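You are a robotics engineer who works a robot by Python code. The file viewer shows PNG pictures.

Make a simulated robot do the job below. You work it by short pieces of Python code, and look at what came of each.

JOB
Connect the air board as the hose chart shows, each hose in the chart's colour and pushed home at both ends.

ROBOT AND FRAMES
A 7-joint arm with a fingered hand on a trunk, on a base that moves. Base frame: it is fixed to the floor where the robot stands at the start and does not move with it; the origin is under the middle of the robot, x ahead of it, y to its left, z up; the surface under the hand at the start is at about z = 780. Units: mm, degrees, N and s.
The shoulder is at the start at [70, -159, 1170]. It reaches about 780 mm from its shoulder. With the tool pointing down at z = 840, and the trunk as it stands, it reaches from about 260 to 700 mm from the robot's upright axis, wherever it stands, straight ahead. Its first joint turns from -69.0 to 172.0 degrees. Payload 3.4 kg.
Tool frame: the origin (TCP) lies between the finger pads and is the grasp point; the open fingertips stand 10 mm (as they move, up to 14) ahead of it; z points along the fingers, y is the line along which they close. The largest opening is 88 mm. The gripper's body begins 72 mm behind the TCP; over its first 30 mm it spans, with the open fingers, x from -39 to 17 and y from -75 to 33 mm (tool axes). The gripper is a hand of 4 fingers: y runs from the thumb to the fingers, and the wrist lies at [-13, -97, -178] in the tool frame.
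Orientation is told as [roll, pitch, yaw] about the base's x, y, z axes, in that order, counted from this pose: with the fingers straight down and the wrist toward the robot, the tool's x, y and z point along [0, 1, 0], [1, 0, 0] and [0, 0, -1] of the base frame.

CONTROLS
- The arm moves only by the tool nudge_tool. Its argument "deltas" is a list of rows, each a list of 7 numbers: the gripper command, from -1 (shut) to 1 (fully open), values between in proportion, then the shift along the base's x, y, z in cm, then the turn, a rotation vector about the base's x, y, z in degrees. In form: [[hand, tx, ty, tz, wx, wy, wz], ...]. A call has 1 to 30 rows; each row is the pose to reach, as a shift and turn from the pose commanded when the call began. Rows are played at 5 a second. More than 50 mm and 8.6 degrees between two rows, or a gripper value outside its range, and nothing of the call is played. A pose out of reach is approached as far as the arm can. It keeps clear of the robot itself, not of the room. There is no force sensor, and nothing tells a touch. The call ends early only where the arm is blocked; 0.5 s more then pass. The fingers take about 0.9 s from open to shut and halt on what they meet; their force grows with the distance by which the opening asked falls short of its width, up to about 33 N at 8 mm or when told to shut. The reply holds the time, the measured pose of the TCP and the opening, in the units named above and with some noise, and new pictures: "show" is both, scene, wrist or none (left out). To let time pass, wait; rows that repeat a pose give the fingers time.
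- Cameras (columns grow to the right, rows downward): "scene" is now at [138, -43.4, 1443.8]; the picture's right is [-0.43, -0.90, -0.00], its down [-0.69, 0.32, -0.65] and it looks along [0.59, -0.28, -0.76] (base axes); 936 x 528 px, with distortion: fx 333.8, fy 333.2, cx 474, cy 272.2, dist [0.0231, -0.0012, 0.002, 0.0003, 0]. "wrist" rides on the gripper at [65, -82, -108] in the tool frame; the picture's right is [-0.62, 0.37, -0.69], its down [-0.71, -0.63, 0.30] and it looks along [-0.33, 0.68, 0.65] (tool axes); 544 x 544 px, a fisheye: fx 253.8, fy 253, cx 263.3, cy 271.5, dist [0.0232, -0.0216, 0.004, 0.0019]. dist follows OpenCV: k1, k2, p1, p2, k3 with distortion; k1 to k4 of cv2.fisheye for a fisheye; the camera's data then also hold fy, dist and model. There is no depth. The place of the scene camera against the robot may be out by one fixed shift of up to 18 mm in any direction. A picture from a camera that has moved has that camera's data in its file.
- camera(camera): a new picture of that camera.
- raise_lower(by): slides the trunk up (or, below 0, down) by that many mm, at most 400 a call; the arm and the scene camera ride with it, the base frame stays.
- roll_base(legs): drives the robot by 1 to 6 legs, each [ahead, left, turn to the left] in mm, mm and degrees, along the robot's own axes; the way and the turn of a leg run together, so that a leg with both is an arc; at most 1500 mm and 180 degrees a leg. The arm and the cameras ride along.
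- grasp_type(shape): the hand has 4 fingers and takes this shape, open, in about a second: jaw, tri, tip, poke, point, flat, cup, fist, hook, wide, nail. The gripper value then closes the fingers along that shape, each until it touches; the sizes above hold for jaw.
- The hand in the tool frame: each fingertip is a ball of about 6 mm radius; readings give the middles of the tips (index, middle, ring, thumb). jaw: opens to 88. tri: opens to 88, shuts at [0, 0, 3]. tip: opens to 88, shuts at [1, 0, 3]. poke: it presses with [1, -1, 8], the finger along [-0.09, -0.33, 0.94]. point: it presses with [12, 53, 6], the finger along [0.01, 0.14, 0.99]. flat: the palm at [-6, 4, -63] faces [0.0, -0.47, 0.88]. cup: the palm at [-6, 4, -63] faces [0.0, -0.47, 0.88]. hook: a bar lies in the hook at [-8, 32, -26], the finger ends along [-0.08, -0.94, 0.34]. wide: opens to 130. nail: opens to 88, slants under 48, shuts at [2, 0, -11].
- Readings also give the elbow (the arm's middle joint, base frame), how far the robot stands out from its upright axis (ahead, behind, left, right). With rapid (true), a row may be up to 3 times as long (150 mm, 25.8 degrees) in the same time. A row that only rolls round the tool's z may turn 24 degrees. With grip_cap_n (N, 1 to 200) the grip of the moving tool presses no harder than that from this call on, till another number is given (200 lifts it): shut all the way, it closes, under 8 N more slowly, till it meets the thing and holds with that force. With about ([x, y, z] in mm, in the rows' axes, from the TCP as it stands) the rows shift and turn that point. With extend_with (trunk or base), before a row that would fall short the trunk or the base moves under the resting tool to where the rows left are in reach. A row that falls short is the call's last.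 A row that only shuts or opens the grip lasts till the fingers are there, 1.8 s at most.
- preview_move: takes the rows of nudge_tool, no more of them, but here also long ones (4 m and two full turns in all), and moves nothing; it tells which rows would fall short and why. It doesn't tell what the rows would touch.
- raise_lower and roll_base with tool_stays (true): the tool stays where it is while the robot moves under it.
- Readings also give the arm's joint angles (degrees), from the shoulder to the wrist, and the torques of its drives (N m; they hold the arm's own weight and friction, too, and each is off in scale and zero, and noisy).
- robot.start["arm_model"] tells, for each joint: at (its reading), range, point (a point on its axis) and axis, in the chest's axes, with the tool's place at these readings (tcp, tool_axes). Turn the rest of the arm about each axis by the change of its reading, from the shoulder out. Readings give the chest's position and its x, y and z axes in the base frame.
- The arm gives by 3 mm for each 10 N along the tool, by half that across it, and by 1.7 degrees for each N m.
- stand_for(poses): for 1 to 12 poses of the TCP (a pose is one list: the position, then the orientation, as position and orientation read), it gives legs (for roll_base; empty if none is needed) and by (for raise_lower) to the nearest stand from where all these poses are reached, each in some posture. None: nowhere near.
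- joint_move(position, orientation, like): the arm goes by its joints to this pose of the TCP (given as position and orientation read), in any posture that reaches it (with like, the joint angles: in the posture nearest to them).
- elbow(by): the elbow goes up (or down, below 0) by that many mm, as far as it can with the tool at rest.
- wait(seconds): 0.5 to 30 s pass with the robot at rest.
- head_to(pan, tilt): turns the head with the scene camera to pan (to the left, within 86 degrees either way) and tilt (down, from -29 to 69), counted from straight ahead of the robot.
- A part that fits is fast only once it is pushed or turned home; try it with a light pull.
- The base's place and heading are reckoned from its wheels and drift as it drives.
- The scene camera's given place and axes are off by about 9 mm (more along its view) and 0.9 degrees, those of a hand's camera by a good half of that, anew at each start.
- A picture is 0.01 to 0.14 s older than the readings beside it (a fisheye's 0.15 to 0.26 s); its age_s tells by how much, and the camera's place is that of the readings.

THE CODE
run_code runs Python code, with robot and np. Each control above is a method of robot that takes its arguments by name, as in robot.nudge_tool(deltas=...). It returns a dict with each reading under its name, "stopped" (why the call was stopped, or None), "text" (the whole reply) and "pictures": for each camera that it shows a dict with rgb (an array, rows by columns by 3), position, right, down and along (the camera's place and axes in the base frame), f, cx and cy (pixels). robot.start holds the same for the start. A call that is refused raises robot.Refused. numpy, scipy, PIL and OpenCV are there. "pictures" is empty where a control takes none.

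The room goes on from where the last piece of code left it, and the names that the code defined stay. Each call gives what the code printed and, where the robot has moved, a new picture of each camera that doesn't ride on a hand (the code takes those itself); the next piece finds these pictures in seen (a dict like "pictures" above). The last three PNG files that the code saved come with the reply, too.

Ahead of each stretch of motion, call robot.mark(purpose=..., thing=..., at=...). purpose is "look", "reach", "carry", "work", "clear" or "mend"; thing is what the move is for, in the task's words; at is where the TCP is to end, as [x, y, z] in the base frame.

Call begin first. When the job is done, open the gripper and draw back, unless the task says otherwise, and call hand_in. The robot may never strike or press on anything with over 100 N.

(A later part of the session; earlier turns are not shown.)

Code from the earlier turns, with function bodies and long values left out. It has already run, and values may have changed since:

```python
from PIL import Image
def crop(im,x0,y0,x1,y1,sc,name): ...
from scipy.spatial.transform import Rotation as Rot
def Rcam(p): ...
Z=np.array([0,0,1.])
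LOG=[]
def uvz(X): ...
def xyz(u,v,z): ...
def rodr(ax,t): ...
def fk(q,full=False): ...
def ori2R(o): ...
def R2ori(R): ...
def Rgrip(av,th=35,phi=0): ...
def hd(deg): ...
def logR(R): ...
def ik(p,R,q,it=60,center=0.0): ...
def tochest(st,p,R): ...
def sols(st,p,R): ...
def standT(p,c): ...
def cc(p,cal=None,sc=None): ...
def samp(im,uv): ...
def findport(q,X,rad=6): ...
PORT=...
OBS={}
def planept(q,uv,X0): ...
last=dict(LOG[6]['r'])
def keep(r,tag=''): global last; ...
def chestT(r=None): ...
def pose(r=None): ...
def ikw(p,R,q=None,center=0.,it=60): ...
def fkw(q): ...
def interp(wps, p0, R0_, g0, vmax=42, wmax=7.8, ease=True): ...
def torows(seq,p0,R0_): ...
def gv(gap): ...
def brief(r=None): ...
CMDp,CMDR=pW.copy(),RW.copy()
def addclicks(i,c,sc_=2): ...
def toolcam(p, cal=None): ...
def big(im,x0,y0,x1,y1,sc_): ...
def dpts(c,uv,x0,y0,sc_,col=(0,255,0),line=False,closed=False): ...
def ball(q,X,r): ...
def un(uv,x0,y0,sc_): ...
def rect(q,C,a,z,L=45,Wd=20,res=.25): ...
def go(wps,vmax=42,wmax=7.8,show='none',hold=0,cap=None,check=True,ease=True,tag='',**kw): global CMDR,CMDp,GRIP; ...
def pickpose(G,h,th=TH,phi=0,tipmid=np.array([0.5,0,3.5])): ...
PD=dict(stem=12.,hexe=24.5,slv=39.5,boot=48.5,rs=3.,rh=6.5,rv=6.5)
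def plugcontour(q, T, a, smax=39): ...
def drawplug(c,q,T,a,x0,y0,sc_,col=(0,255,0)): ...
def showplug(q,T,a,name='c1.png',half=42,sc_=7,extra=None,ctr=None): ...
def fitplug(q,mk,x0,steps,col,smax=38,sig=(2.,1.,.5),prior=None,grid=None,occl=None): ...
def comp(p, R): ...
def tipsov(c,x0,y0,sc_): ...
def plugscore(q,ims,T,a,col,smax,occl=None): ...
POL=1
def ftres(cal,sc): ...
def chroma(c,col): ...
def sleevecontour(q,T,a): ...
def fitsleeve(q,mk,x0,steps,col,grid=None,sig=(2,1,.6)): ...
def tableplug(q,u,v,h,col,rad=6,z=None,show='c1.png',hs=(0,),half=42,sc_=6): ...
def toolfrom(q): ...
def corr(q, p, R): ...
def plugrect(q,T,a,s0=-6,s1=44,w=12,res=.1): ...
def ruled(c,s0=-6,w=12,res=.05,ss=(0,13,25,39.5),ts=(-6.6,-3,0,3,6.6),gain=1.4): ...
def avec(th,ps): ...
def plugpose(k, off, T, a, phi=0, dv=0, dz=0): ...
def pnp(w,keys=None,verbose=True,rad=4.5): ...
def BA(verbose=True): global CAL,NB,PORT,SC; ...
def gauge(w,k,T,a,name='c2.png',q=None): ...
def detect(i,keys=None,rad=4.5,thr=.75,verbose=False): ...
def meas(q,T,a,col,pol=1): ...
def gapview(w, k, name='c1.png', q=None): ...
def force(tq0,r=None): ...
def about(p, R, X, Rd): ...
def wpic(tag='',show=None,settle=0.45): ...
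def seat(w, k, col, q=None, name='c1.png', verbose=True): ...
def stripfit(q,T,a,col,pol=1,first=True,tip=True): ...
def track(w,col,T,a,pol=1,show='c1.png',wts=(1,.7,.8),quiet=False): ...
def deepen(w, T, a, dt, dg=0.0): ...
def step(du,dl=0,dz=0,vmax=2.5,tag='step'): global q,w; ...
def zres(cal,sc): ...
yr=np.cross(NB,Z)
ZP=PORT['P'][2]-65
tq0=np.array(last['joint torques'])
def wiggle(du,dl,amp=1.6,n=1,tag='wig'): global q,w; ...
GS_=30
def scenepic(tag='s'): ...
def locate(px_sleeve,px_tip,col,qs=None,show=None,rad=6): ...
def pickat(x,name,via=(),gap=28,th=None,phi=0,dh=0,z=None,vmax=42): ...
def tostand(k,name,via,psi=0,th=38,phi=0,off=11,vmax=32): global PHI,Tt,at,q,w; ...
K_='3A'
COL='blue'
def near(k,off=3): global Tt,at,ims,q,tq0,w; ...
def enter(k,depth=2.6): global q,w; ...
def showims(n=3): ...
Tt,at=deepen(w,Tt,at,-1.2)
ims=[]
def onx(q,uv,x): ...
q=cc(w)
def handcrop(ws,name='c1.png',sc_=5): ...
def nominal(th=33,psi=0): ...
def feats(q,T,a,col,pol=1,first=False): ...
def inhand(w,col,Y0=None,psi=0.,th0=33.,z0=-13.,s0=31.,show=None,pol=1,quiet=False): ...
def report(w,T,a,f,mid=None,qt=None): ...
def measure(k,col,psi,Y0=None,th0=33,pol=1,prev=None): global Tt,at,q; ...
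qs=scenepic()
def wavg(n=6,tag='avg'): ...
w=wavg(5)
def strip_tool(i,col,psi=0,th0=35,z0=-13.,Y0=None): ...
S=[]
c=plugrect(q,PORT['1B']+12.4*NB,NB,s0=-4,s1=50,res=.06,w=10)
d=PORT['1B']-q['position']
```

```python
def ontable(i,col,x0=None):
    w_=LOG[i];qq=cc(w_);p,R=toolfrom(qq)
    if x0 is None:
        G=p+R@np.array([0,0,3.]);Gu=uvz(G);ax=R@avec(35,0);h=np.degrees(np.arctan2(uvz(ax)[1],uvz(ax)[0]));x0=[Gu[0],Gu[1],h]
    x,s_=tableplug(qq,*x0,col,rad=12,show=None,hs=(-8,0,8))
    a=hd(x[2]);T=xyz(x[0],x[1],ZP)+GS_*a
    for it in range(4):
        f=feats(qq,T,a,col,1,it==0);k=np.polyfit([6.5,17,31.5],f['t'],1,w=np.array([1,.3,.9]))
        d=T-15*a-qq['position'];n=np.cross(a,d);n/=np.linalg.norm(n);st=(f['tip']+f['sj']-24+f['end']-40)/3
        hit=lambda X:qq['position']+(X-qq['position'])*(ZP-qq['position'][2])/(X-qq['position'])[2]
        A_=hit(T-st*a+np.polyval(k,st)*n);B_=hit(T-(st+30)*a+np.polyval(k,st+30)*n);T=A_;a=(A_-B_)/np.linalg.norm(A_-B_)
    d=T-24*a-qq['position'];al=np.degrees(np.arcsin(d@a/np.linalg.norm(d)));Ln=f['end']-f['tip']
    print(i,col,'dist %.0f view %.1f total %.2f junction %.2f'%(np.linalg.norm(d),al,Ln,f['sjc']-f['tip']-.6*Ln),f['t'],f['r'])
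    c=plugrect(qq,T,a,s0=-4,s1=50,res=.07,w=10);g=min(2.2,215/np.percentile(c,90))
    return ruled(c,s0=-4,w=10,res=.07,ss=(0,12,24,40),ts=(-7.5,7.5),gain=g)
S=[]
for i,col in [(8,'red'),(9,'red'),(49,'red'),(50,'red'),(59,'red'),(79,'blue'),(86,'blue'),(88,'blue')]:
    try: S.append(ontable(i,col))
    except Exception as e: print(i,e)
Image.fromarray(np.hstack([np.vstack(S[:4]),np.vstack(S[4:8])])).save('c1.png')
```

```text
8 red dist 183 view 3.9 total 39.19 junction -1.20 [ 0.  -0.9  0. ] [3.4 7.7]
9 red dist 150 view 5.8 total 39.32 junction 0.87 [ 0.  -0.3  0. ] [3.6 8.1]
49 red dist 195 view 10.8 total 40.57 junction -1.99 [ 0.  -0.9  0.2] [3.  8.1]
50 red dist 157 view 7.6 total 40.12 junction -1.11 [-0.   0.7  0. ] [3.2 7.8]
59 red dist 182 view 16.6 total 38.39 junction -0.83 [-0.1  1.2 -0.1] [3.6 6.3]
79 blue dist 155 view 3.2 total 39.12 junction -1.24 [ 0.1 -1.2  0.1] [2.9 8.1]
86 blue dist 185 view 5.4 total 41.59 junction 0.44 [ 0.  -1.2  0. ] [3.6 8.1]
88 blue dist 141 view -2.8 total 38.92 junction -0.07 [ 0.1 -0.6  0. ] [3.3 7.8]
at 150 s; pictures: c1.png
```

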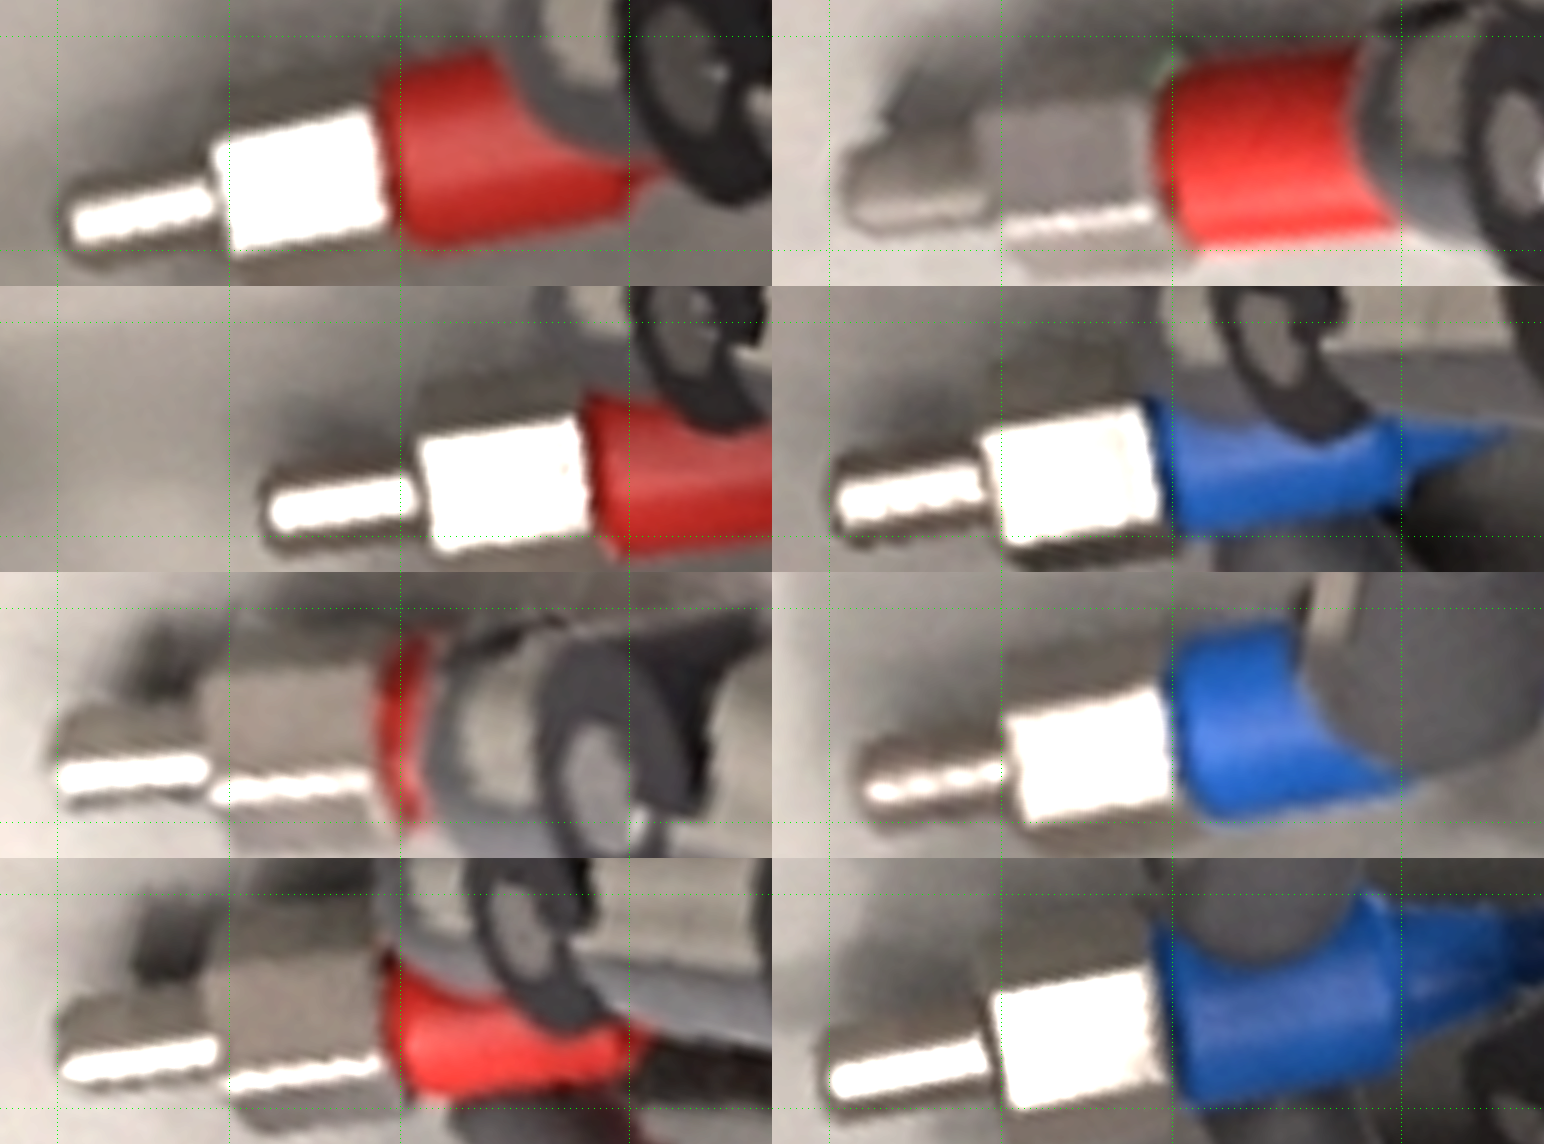

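```python
def tipto(k,off,T=None,dR=None):
    # command that puts the tip off mm before port k; the hand's turn stays (or changes by dR)
    T=Tt if T is None else T;p,R=toolfrom(q);R1=R if dR is None else dR@R
    return corr(q,PORT[k]-off*NB-R1@T,R1)
def pinchto(k,gap,dR=None,dl=0,dz=0):
    # command that puts the pinch on the port's axis, the nut gap mm before the face
    p,R=toolfrom(q);R1=R if dR is None else dR@R;G=Tt-31*at
    return corr(q,PORT[k]-(gap+19)*NB-dl*yr+dz*Z-R1@G,R1)
def near(k,off=3,dR=None):
    global w,q,Tt,at,tq0,ims
    go([tipto(k,off,dR=dR)],vmax=6,wmax=3,hold=2);tq0=np.array(last['joint torques'])
    w=wpic(k+' near',settle=0);Tt,at=track(w,COL,Tt,at,show=None,pol=POL);q=gauge(w,k,Tt,at,name=None);ims=[gapview(w,k,None,q)]
def enter(k,depth=2.6):
    global w,q
    robot.mark(purpose='work',thing='push the %s plug home in %s'%(COL,k),at=list(PORT[k]-19*NB))
    p1,R1=tipto(k,-depth)
    go([(p1-(depth+1.5)*NB,R1),(p1,R1)],vmax=2.5,hold=2);F=force(tq0);print('enter lag',uvz(np.array(last['position'])-CMDp),'F',F,'fg',last['finger_gap'],end=' ')
    w=wpic(k+' enter',settle=0);q=pnp(w,verbose=False);g_,o_=seat(w,k,COL,q,name=None);ims.append(gapview(w,k,None,q));return g_,o_,F
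T_0,a_0=Tt.copy(),at.copy()
Tt,at=deepen(w,Tt,at,-3.7);print(Tt,np.degrees(np.arctan2(at[2],at[0])),np.degrees(np.arcsin(at[1])))
robot.mark(purpose='carry',thing='blue hose for 3A, first plug',at=list(PORT['3A']-34*NB))
near('3A');showims()
```

```text
[30.8 -5.8  1.7] 25.40328828603114 -6.501967472258512
T [30.07 -5.7   1.36] th 25.2 psi -6.3 t [0.05 0.15 0.  ] r [3.45 7.95] v [4.49 2.9 ]
pnp ['2A', '2B'] d [-1.6  0.2  0.1] [ 0.03  0.02 -0.07] rms 0.03
tip to port 3A: before face 4.8, left -0.6, up -1.0; axis left 4.5 deg, up 6.7 deg
at 151 s; pictures: scene, c1.png
```

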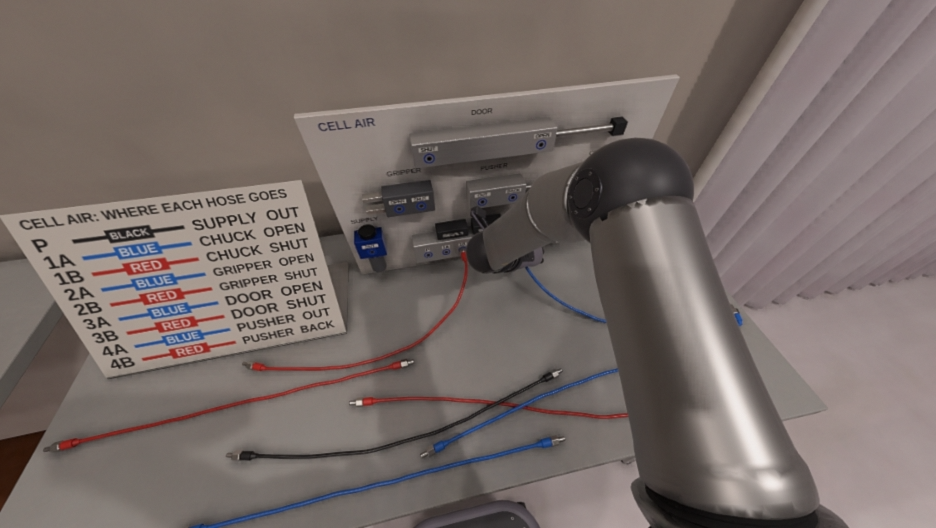

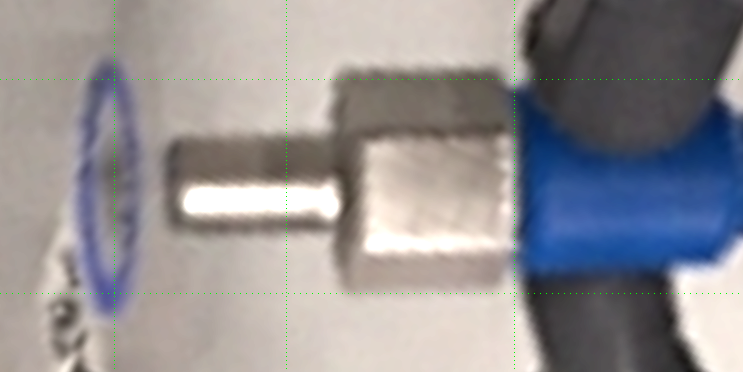

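```python
w_old=w
w=wavg(3,'3A near b');Tt,at=track(w,COL,Tt,at,show=None,pol=POL);detect(w['id'],verbose=True);q=gauge(w,'3A',Tt,at,name=None);ims.append(gapview(w,'3A',None,q));showims()
print(uvz(np.array(last['position'])-CMDp), w['age_s'] if 'age_s' in w else w.keys(), w_old.get('age_s'))
```

```text
T [30.09 -5.65  1.33] th 25.2 psi -6.2 t [-0.05  0.15  0.  ] r [3.45 7.95] v [4.51 2.93]
96 2A 0.89 (0.3,6.0) | 2B 0.83 (2.5,6.2) | 3A 0.62 (5.3,7.0) | 3B 0.52 (10.0,1.4) | 4A 0.37 (11.1,7.6) | 4B 0.39 (14.9,8.2) | CO 0.50 (13.2,-6.3)
pnp ['2A', '2B'] d [-1.6   0.21  0.14] [ 0.03  0.02 -0.07] rms 0.03
tip to port 3A: before face 4.8, left -0.7, up -0.9; axis left 4.5 deg, up 6.7 deg
[-0.7  0.3 -1. ] 0.207 0.207
at 151 s; pictures: c1.png
```

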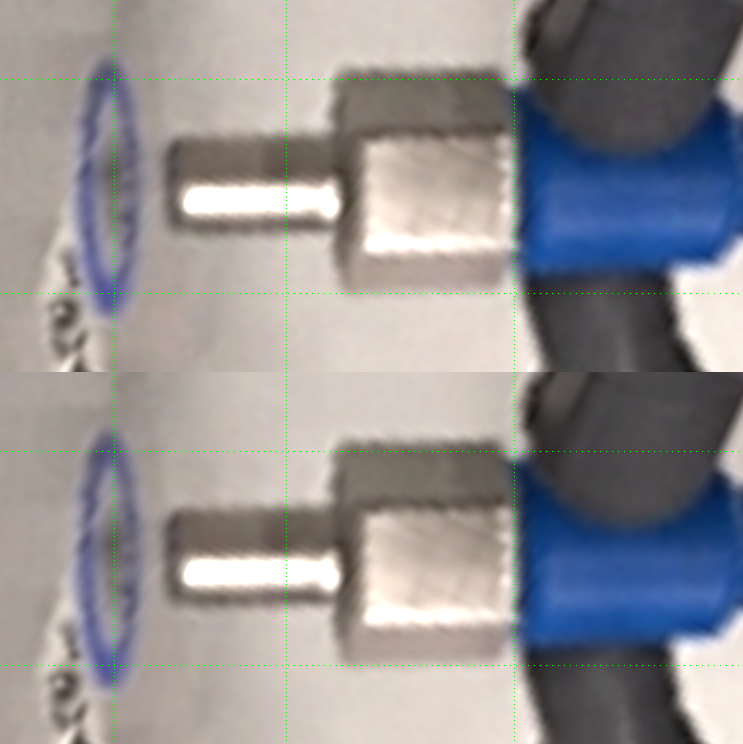

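```python
print('F since stand-off',force(np.array(LOG[94]['r']['joint torques'])))
print(np.array(last['joint torques'])-np.array(LOG[94]['r']['joint torques']))
print('cam',uvz(q['position']),'before face',-(q['position']-PORT['3A'])@NB, 'PO',uvz(PORT['PO']),'3A',uvz(PORT['3A']))
print('ori lag',np.degrees(Rot.from_matrix(pose()[1]@CMDR.T).as_rotvec()))
crop(w['rgb'],0,0,544,544,2,'w0.png')
qs=scenepic();c=big(qs['rgb'],440,160,580,290,8);Image.fromarray(c).save('c2.png')
```

```text
F since stand-off [-0.5  0.4  0.3]
[-0.4 -0.7  0.3 -0.6  0.1  0.  -0.1]
cam [ 762.3 -159.7  960.1] before face 28.516796742272966 PO [ 791.  -170.5  977.6] 3A [ 791.6 -244.2  853.5]
ori lag [-0.3  0.1  0.2]
at 151 s; pictures: w0.png, c2.png
```

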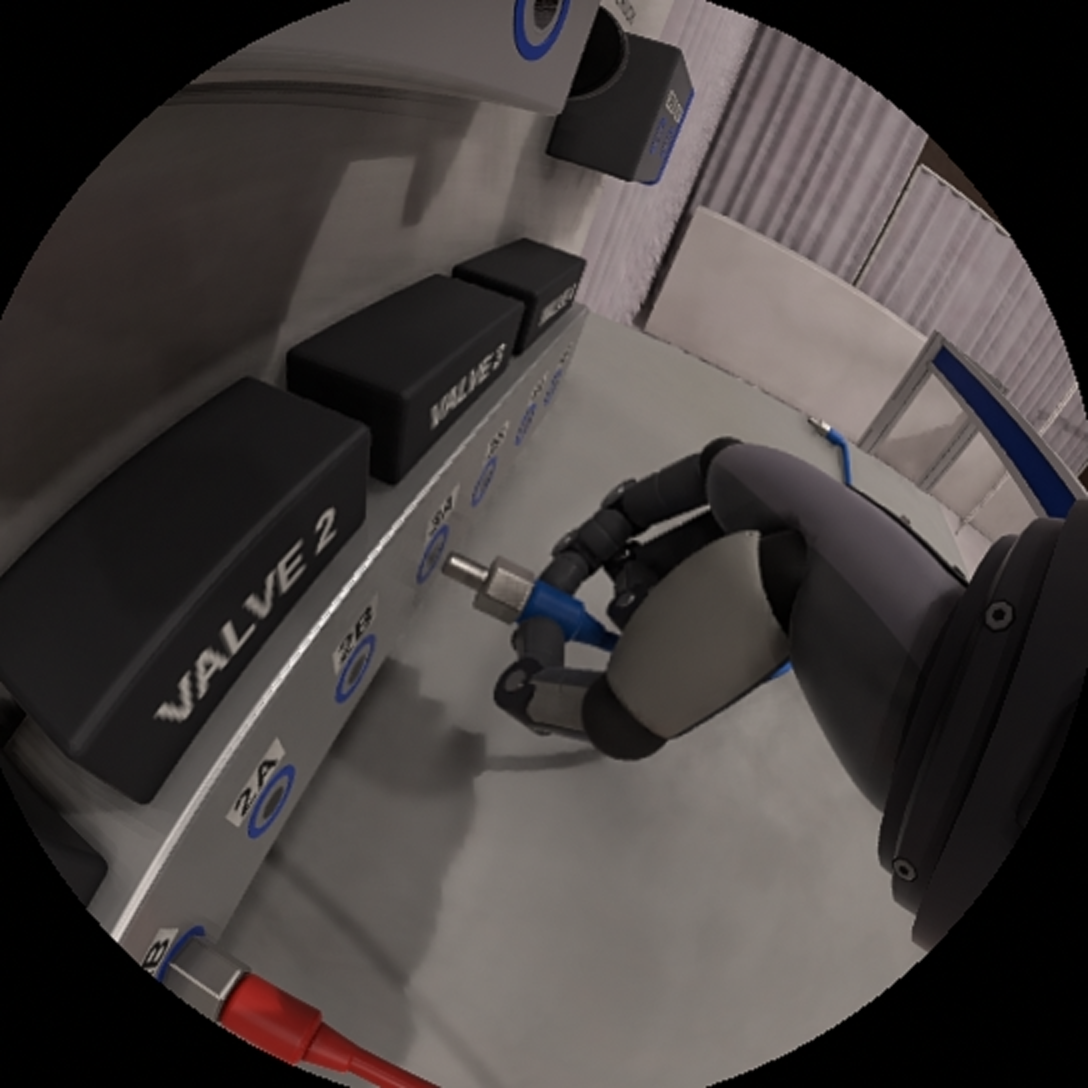

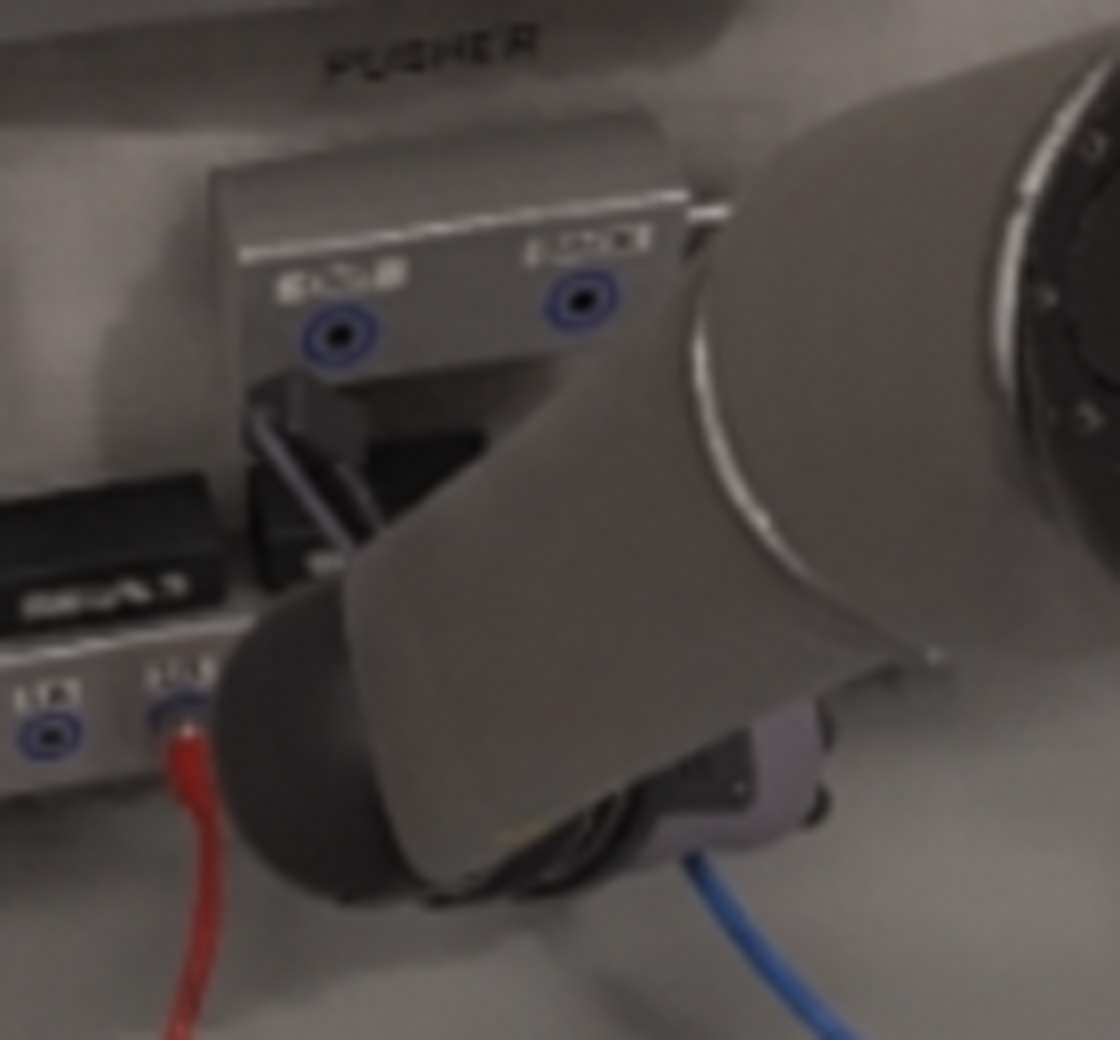

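```python
r_=enter('3A');showims(2);print(last['clock'])
Tn,an=track(w,COL,Tt,at,show=None,pol=POL)
```

```text
enter lag [-3.3 -1.5 -0.6] F [5.7 0.9 1.4] fg 5.6 gap 12.0  sleeve offset (+thumb side) 0.5 [0.3 0.4 0.9]  pinch: before face 24.5 left -6.3 up -17.0
151.8
T [28.96 -5.87  1.09] th 25.5 psi -6.7 t [ 0.   0.1 -0.1] r [3.4 8. ] v [5.04 3.27]
at 152 s; pictures: scene, c1.png
```

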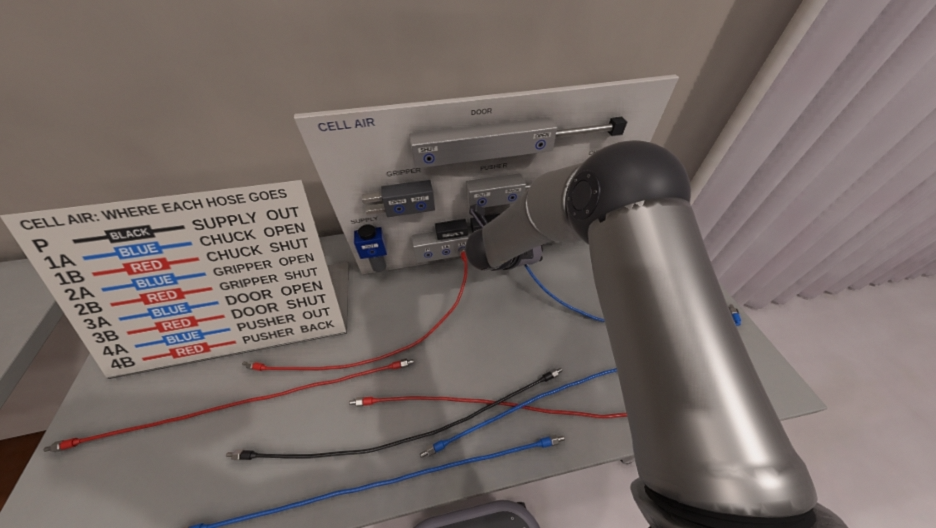

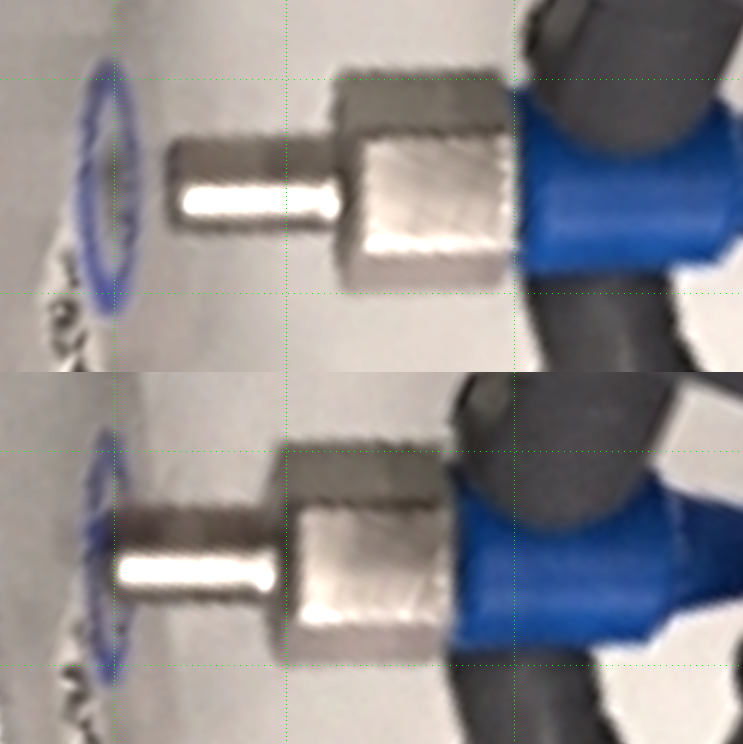

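```python
def sight(k):
    d=PORT[k]-q['position'];d=d-NB*(d@NB);return d/np.linalg.norm(d)
def look(tag,n=1):
    global w,q
    w=wpic(K_+' '+tag,settle=0);q=pnp(w,verbose=False);g_,o_=seat(w,K_,COL,q,name=None,verbose=False);ims.append(gapview(w,K_,None,q))
    p,R=toolfrom(q);e=p+R@(Tt-31*at)-PORT[K_];e2=p+R@Tt-PORT[K_];sg=sight(K_);F=force(tq0)
    print('%s: gap %.1f off %.1f | F %s fg %.1f | pinch before %.1f left %.1f up %.1f | tip(est) before %.1f deep %.1f across %.1f | cam before %.0f'%(tag,g_,o_,F,last['finger_gap'],-e@NB,-e@yr,e[2],-e2@NB,e2@sg,e2@np.cross(NB,sg),-(q['position']-PORT[K_])@NB),[k for (j,k) in OBS if j==w['id']])
    return g_,o_,F
def hop(dd,dt=0,du=0,back=5.5):
    sg=sight(K_);sh=dd*sg+dt*np.cross(NB,sg);c0=CMDp.copy()
    go([(c0-back*NB,CMDR),(c0-back*NB+sh,CMDR),(c0+sh+du*NB,CMDR)],vmax=3,hold=2,ease=False);return look('hop %.1f'%dd)
look('before hop')
hop(1.8,du=-.5);showims(2)
```

```text
before hop: gap 11.9 off 0.6 | F [5.7 0.9 1.4] fg 5.6 | pinch before 30.0 left -2.8 up -3.9 | tip(est) before -0.7 deep 0.5 across -0.2 | cam before 23 ['2A', '2B']
hop 1.8: gap 10.1 off 1.1 | F [2.7 0.8 0.9] fg 5.4 | pinch before 28.9 left -3.5 up -5.5 | tip(est) before -1.8 deep 2.1 across 0.4 | cam before 22 ['2A']
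at 154 s; pictures: scene, c1.png
```

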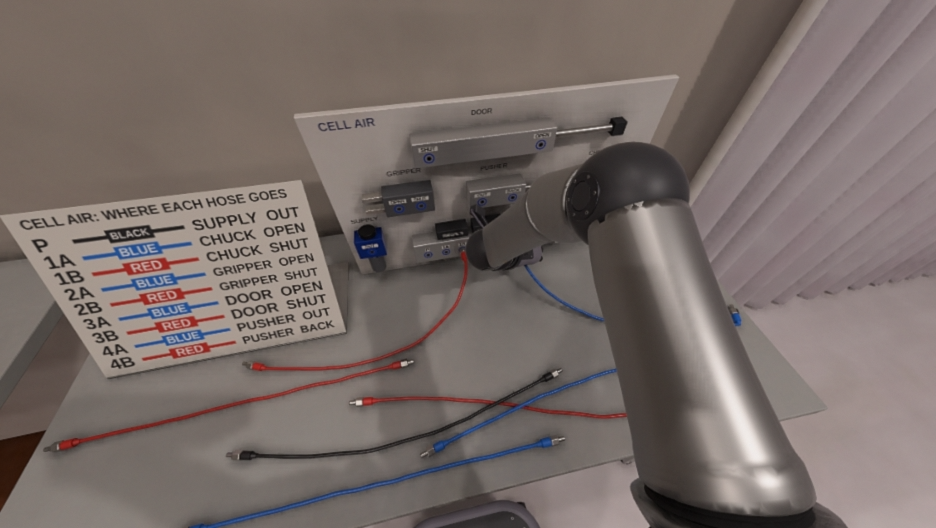

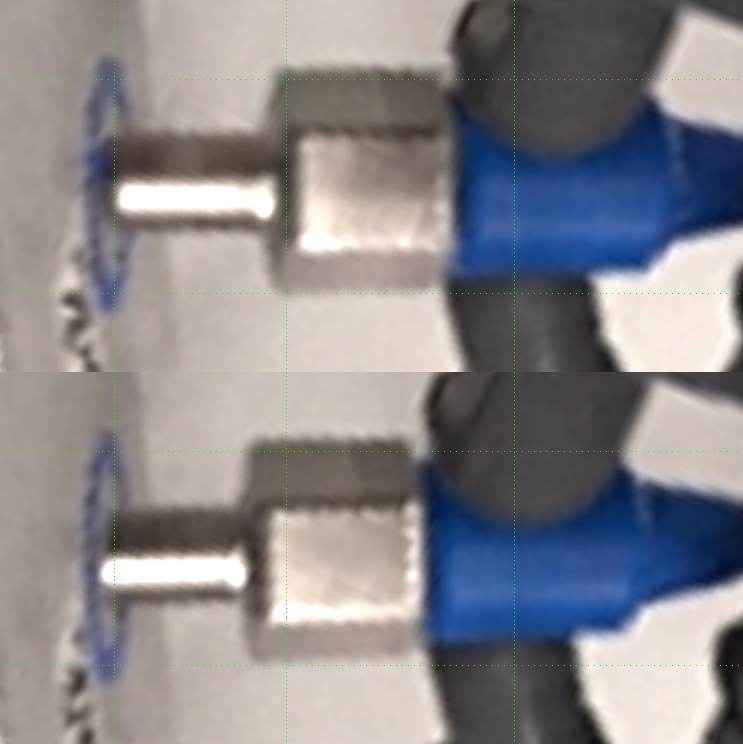

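```python
def shift(du,dl=0,dz=0,dth=0,dps=0,vmax=2.5,tag='shift',hold=2):
    # shift the pinch; dth: hand pitched nose-up about the pinch, dps: hand turned left about it
    X=CMDp+CMDR@(Tt-31*at);Rd=rodr(CMDR[:,1],np.radians(dth))@rodr(Z,np.radians(dps))
    p,R=about(CMDp,CMDR,X,Rd)
    go([(p+du*NB-dl*yr+dz*Z,R)],vmax=vmax,wmax=2.5,hold=hold);return look(tag)
Rd=rodr(CMDR[:,1],np.radians(5));print(uvz(Rd@CMDR@at),uvz(CMDR@at))
shift(1.5,3.3,5.7,tag='straighten');showims(2)
```

```text
[1.  0.1 0.2] [1.  0.1 0.1]
straighten: gap 8.1 off -0.8 | F [4.1 2.  1.8] fg 5.4 | pinch before 28.2 left -0.5 up 0.3 | tip(est) before -2.5 deep -4.1 across -0.9 | cam before 21 ['2A', 'PB']
at 155 s; pictures: scene, c1.png
```

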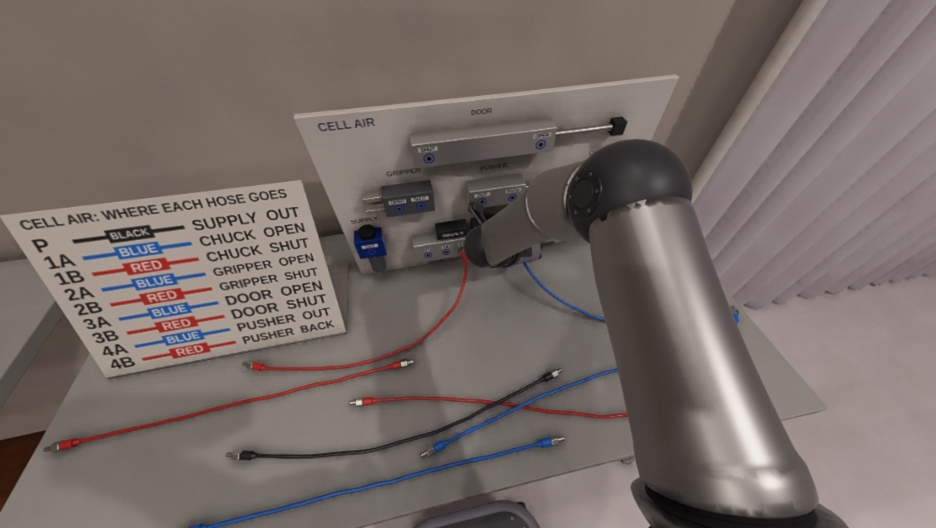

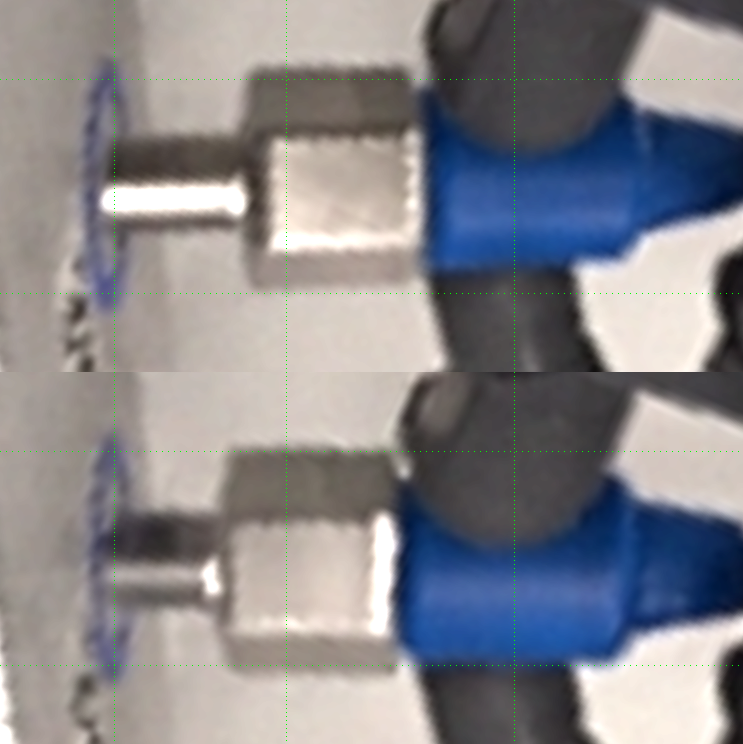

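```python
shift(3.5,1.0,-.5,dth=7,tag='pitch');showims(2)
```

```text
pitch: gap 5.7 off -0.4 | F [7.2 2.5 3.2] fg 5.3 | pinch before 25.1 left -0.8 up -0.7 | tip(est) before -5.0 deep -5.9 across -2.8 | cam before 30 ['2A', '2B', 'PB']
at 156 s; pictures: scene, c1.png
```

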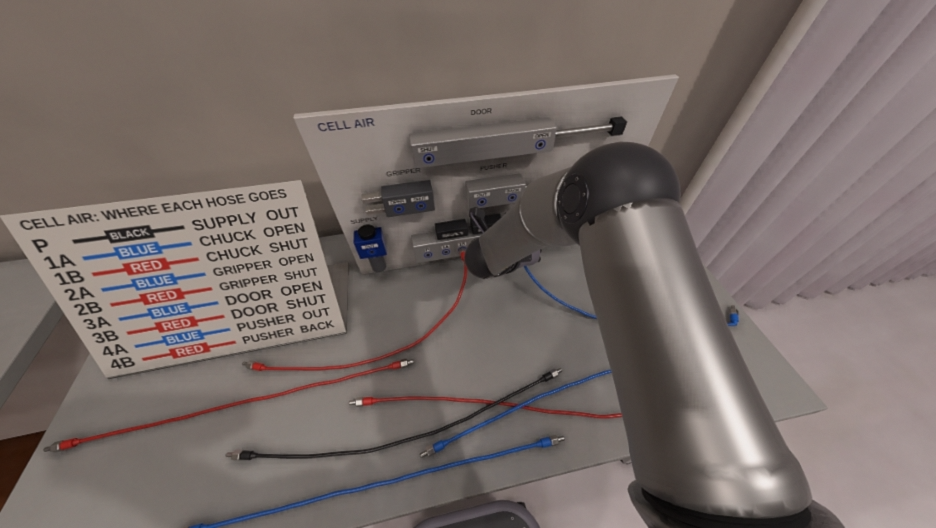

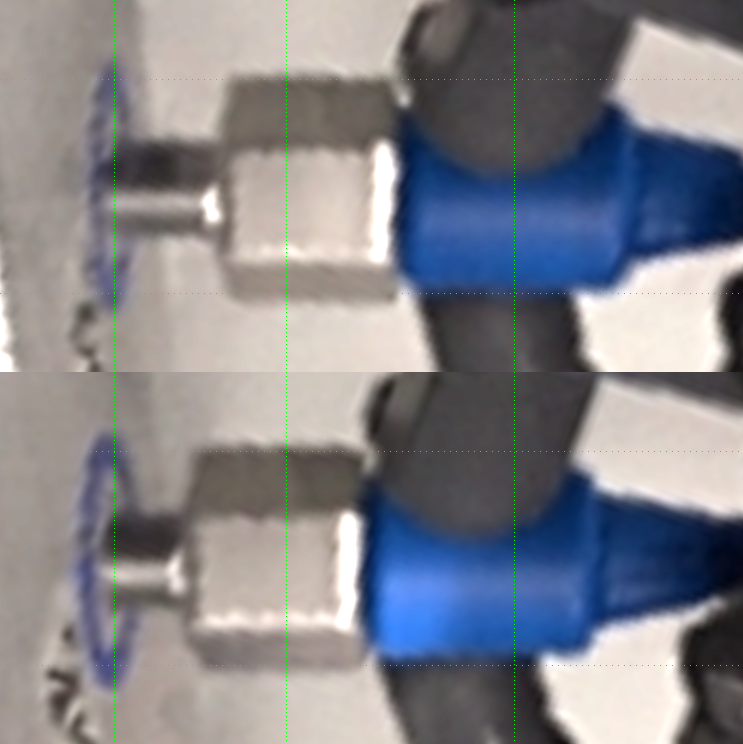

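```python
def wig(du,dl=0,dz=0,amp=1.3,n=1,tag='wig'):
    c0=CMDp.copy();wp=[];D=du*NB-dl*yr+dz*Z
    for j in range(4*n):
        f=(j+1)/(4*n);t=j*np.pi/2
        wp.append((c0+D*min(1,f*4/3)+amp*(np.cos(t)*Z-np.sin(t)*yr*1.3),CMDR))
    wp.append((c0+D,CMDR))
    go(wp,vmax=2.8,hold=2,ease=False);return look(tag)
wig(5,1.2,0);showims(2)
```

```text
wig: gap 4.1 off -0.3 | F [12.4  3.2  2.9] fg 5.5 | pinch before 22.8 left -0.6 up -0.8 | tip(est) before -7.3 deep -5.9 across -2.7 | cam before 28 ['2A', '2B', 'PB']
at 158 s; pictures: scene, c1.png
```

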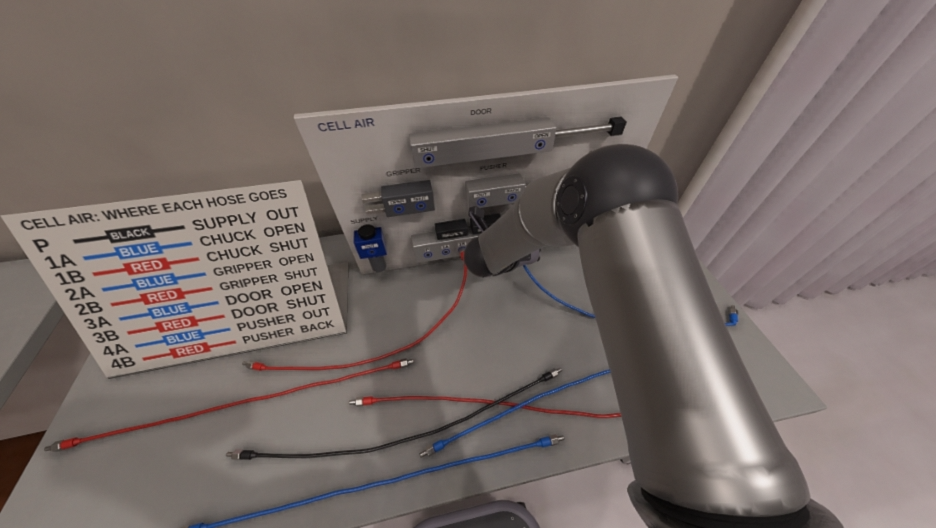

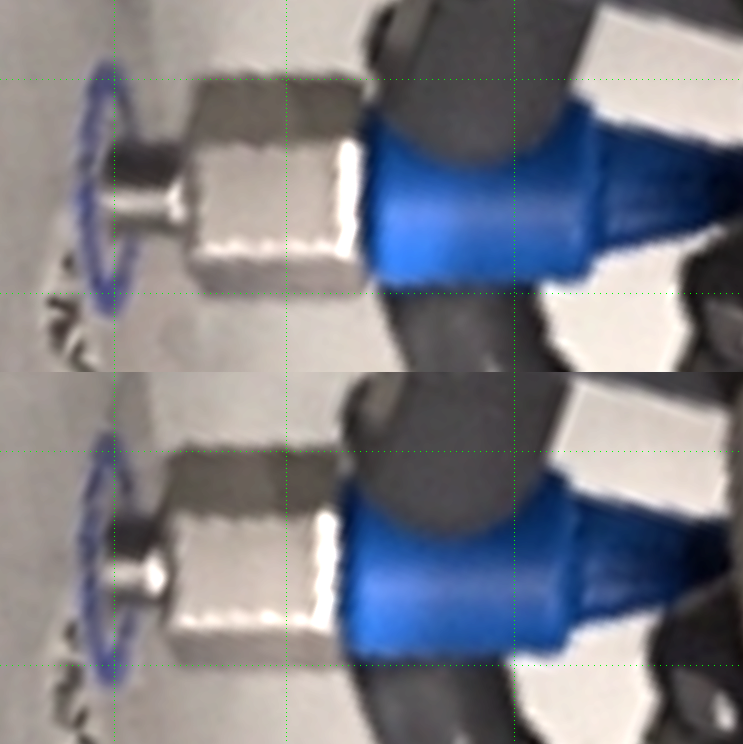

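```python
wig(3.5,1.0,0,amp=1.5);showims(2)
```

```text
wig: gap 0.1 off 0.2 | F [10.2  4.1  2.9] fg 5.4 | pinch before 18.6 left 0.1 up -1.1 | tip(est) before -11.5 deep -6.2 across -2.0 | cam before 24 ['2A', 'PB']
at 159 s; pictures: scene, c1.png
```

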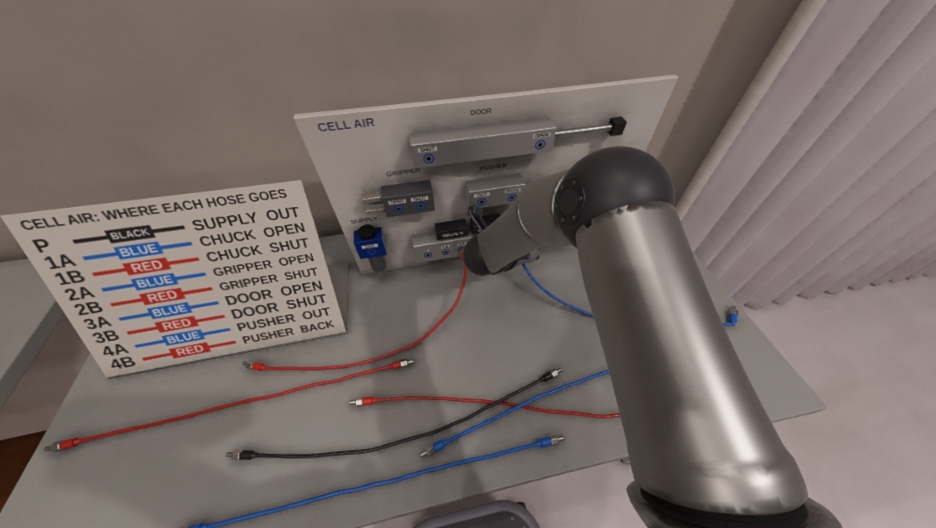

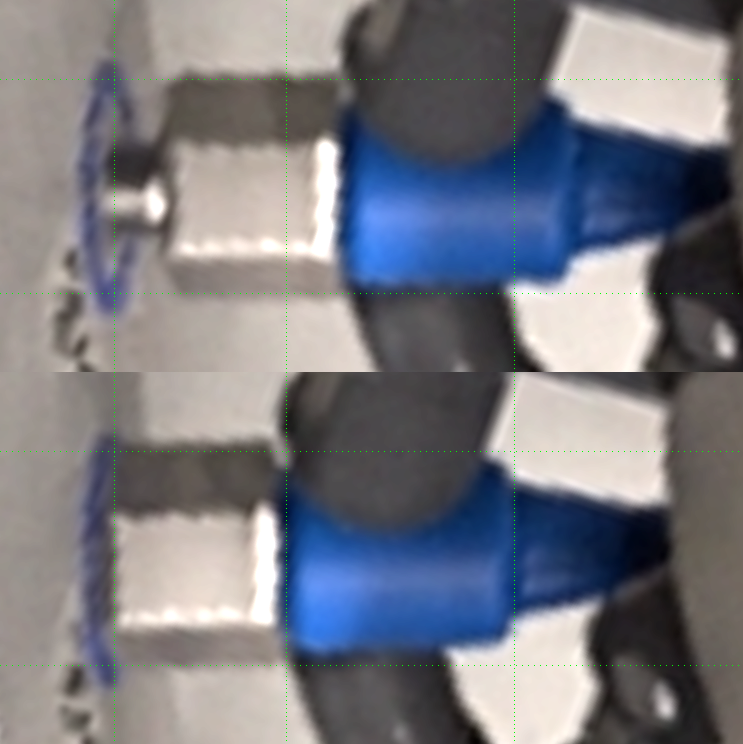

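```python
shift(2.2,0.2,0,tag='bottom');showims(2)
```

```text
bottom: gap -0.1 off -0.1 | F [15.5  4.6  3. ] fg 5.5 | pinch before 18.4 left -0.0 up -0.9 | tip(est) before -11.7 deep -6.3 across -2.2 | cam before 24 ['2A', 'PB']
at 160 s; pictures: scene, c1.png
```

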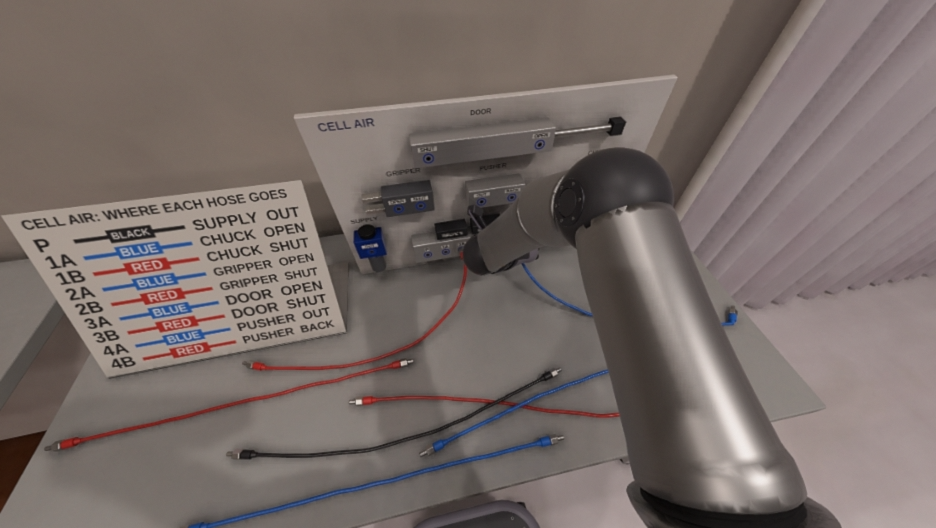

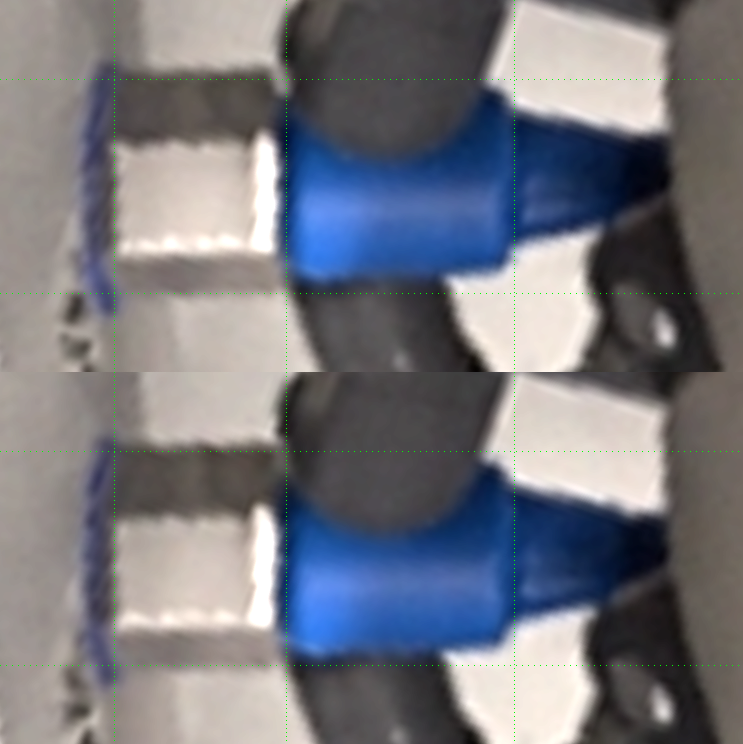

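```python
shift(-10.5,-3.5,-.8,vmax=4,tag='pull');showims(2)
```

```text
pull: gap -0.3 off -0.2 | F [-1.8 -0.3  0.5] fg 5.1 | pinch before 19.9 left -0.2 up -1.1 | tip(est) before -10.2 deep -6.1 across -2.2 | cam before 26 ['2A', 'PB']
at 161 s; pictures: scene, c1.png
```

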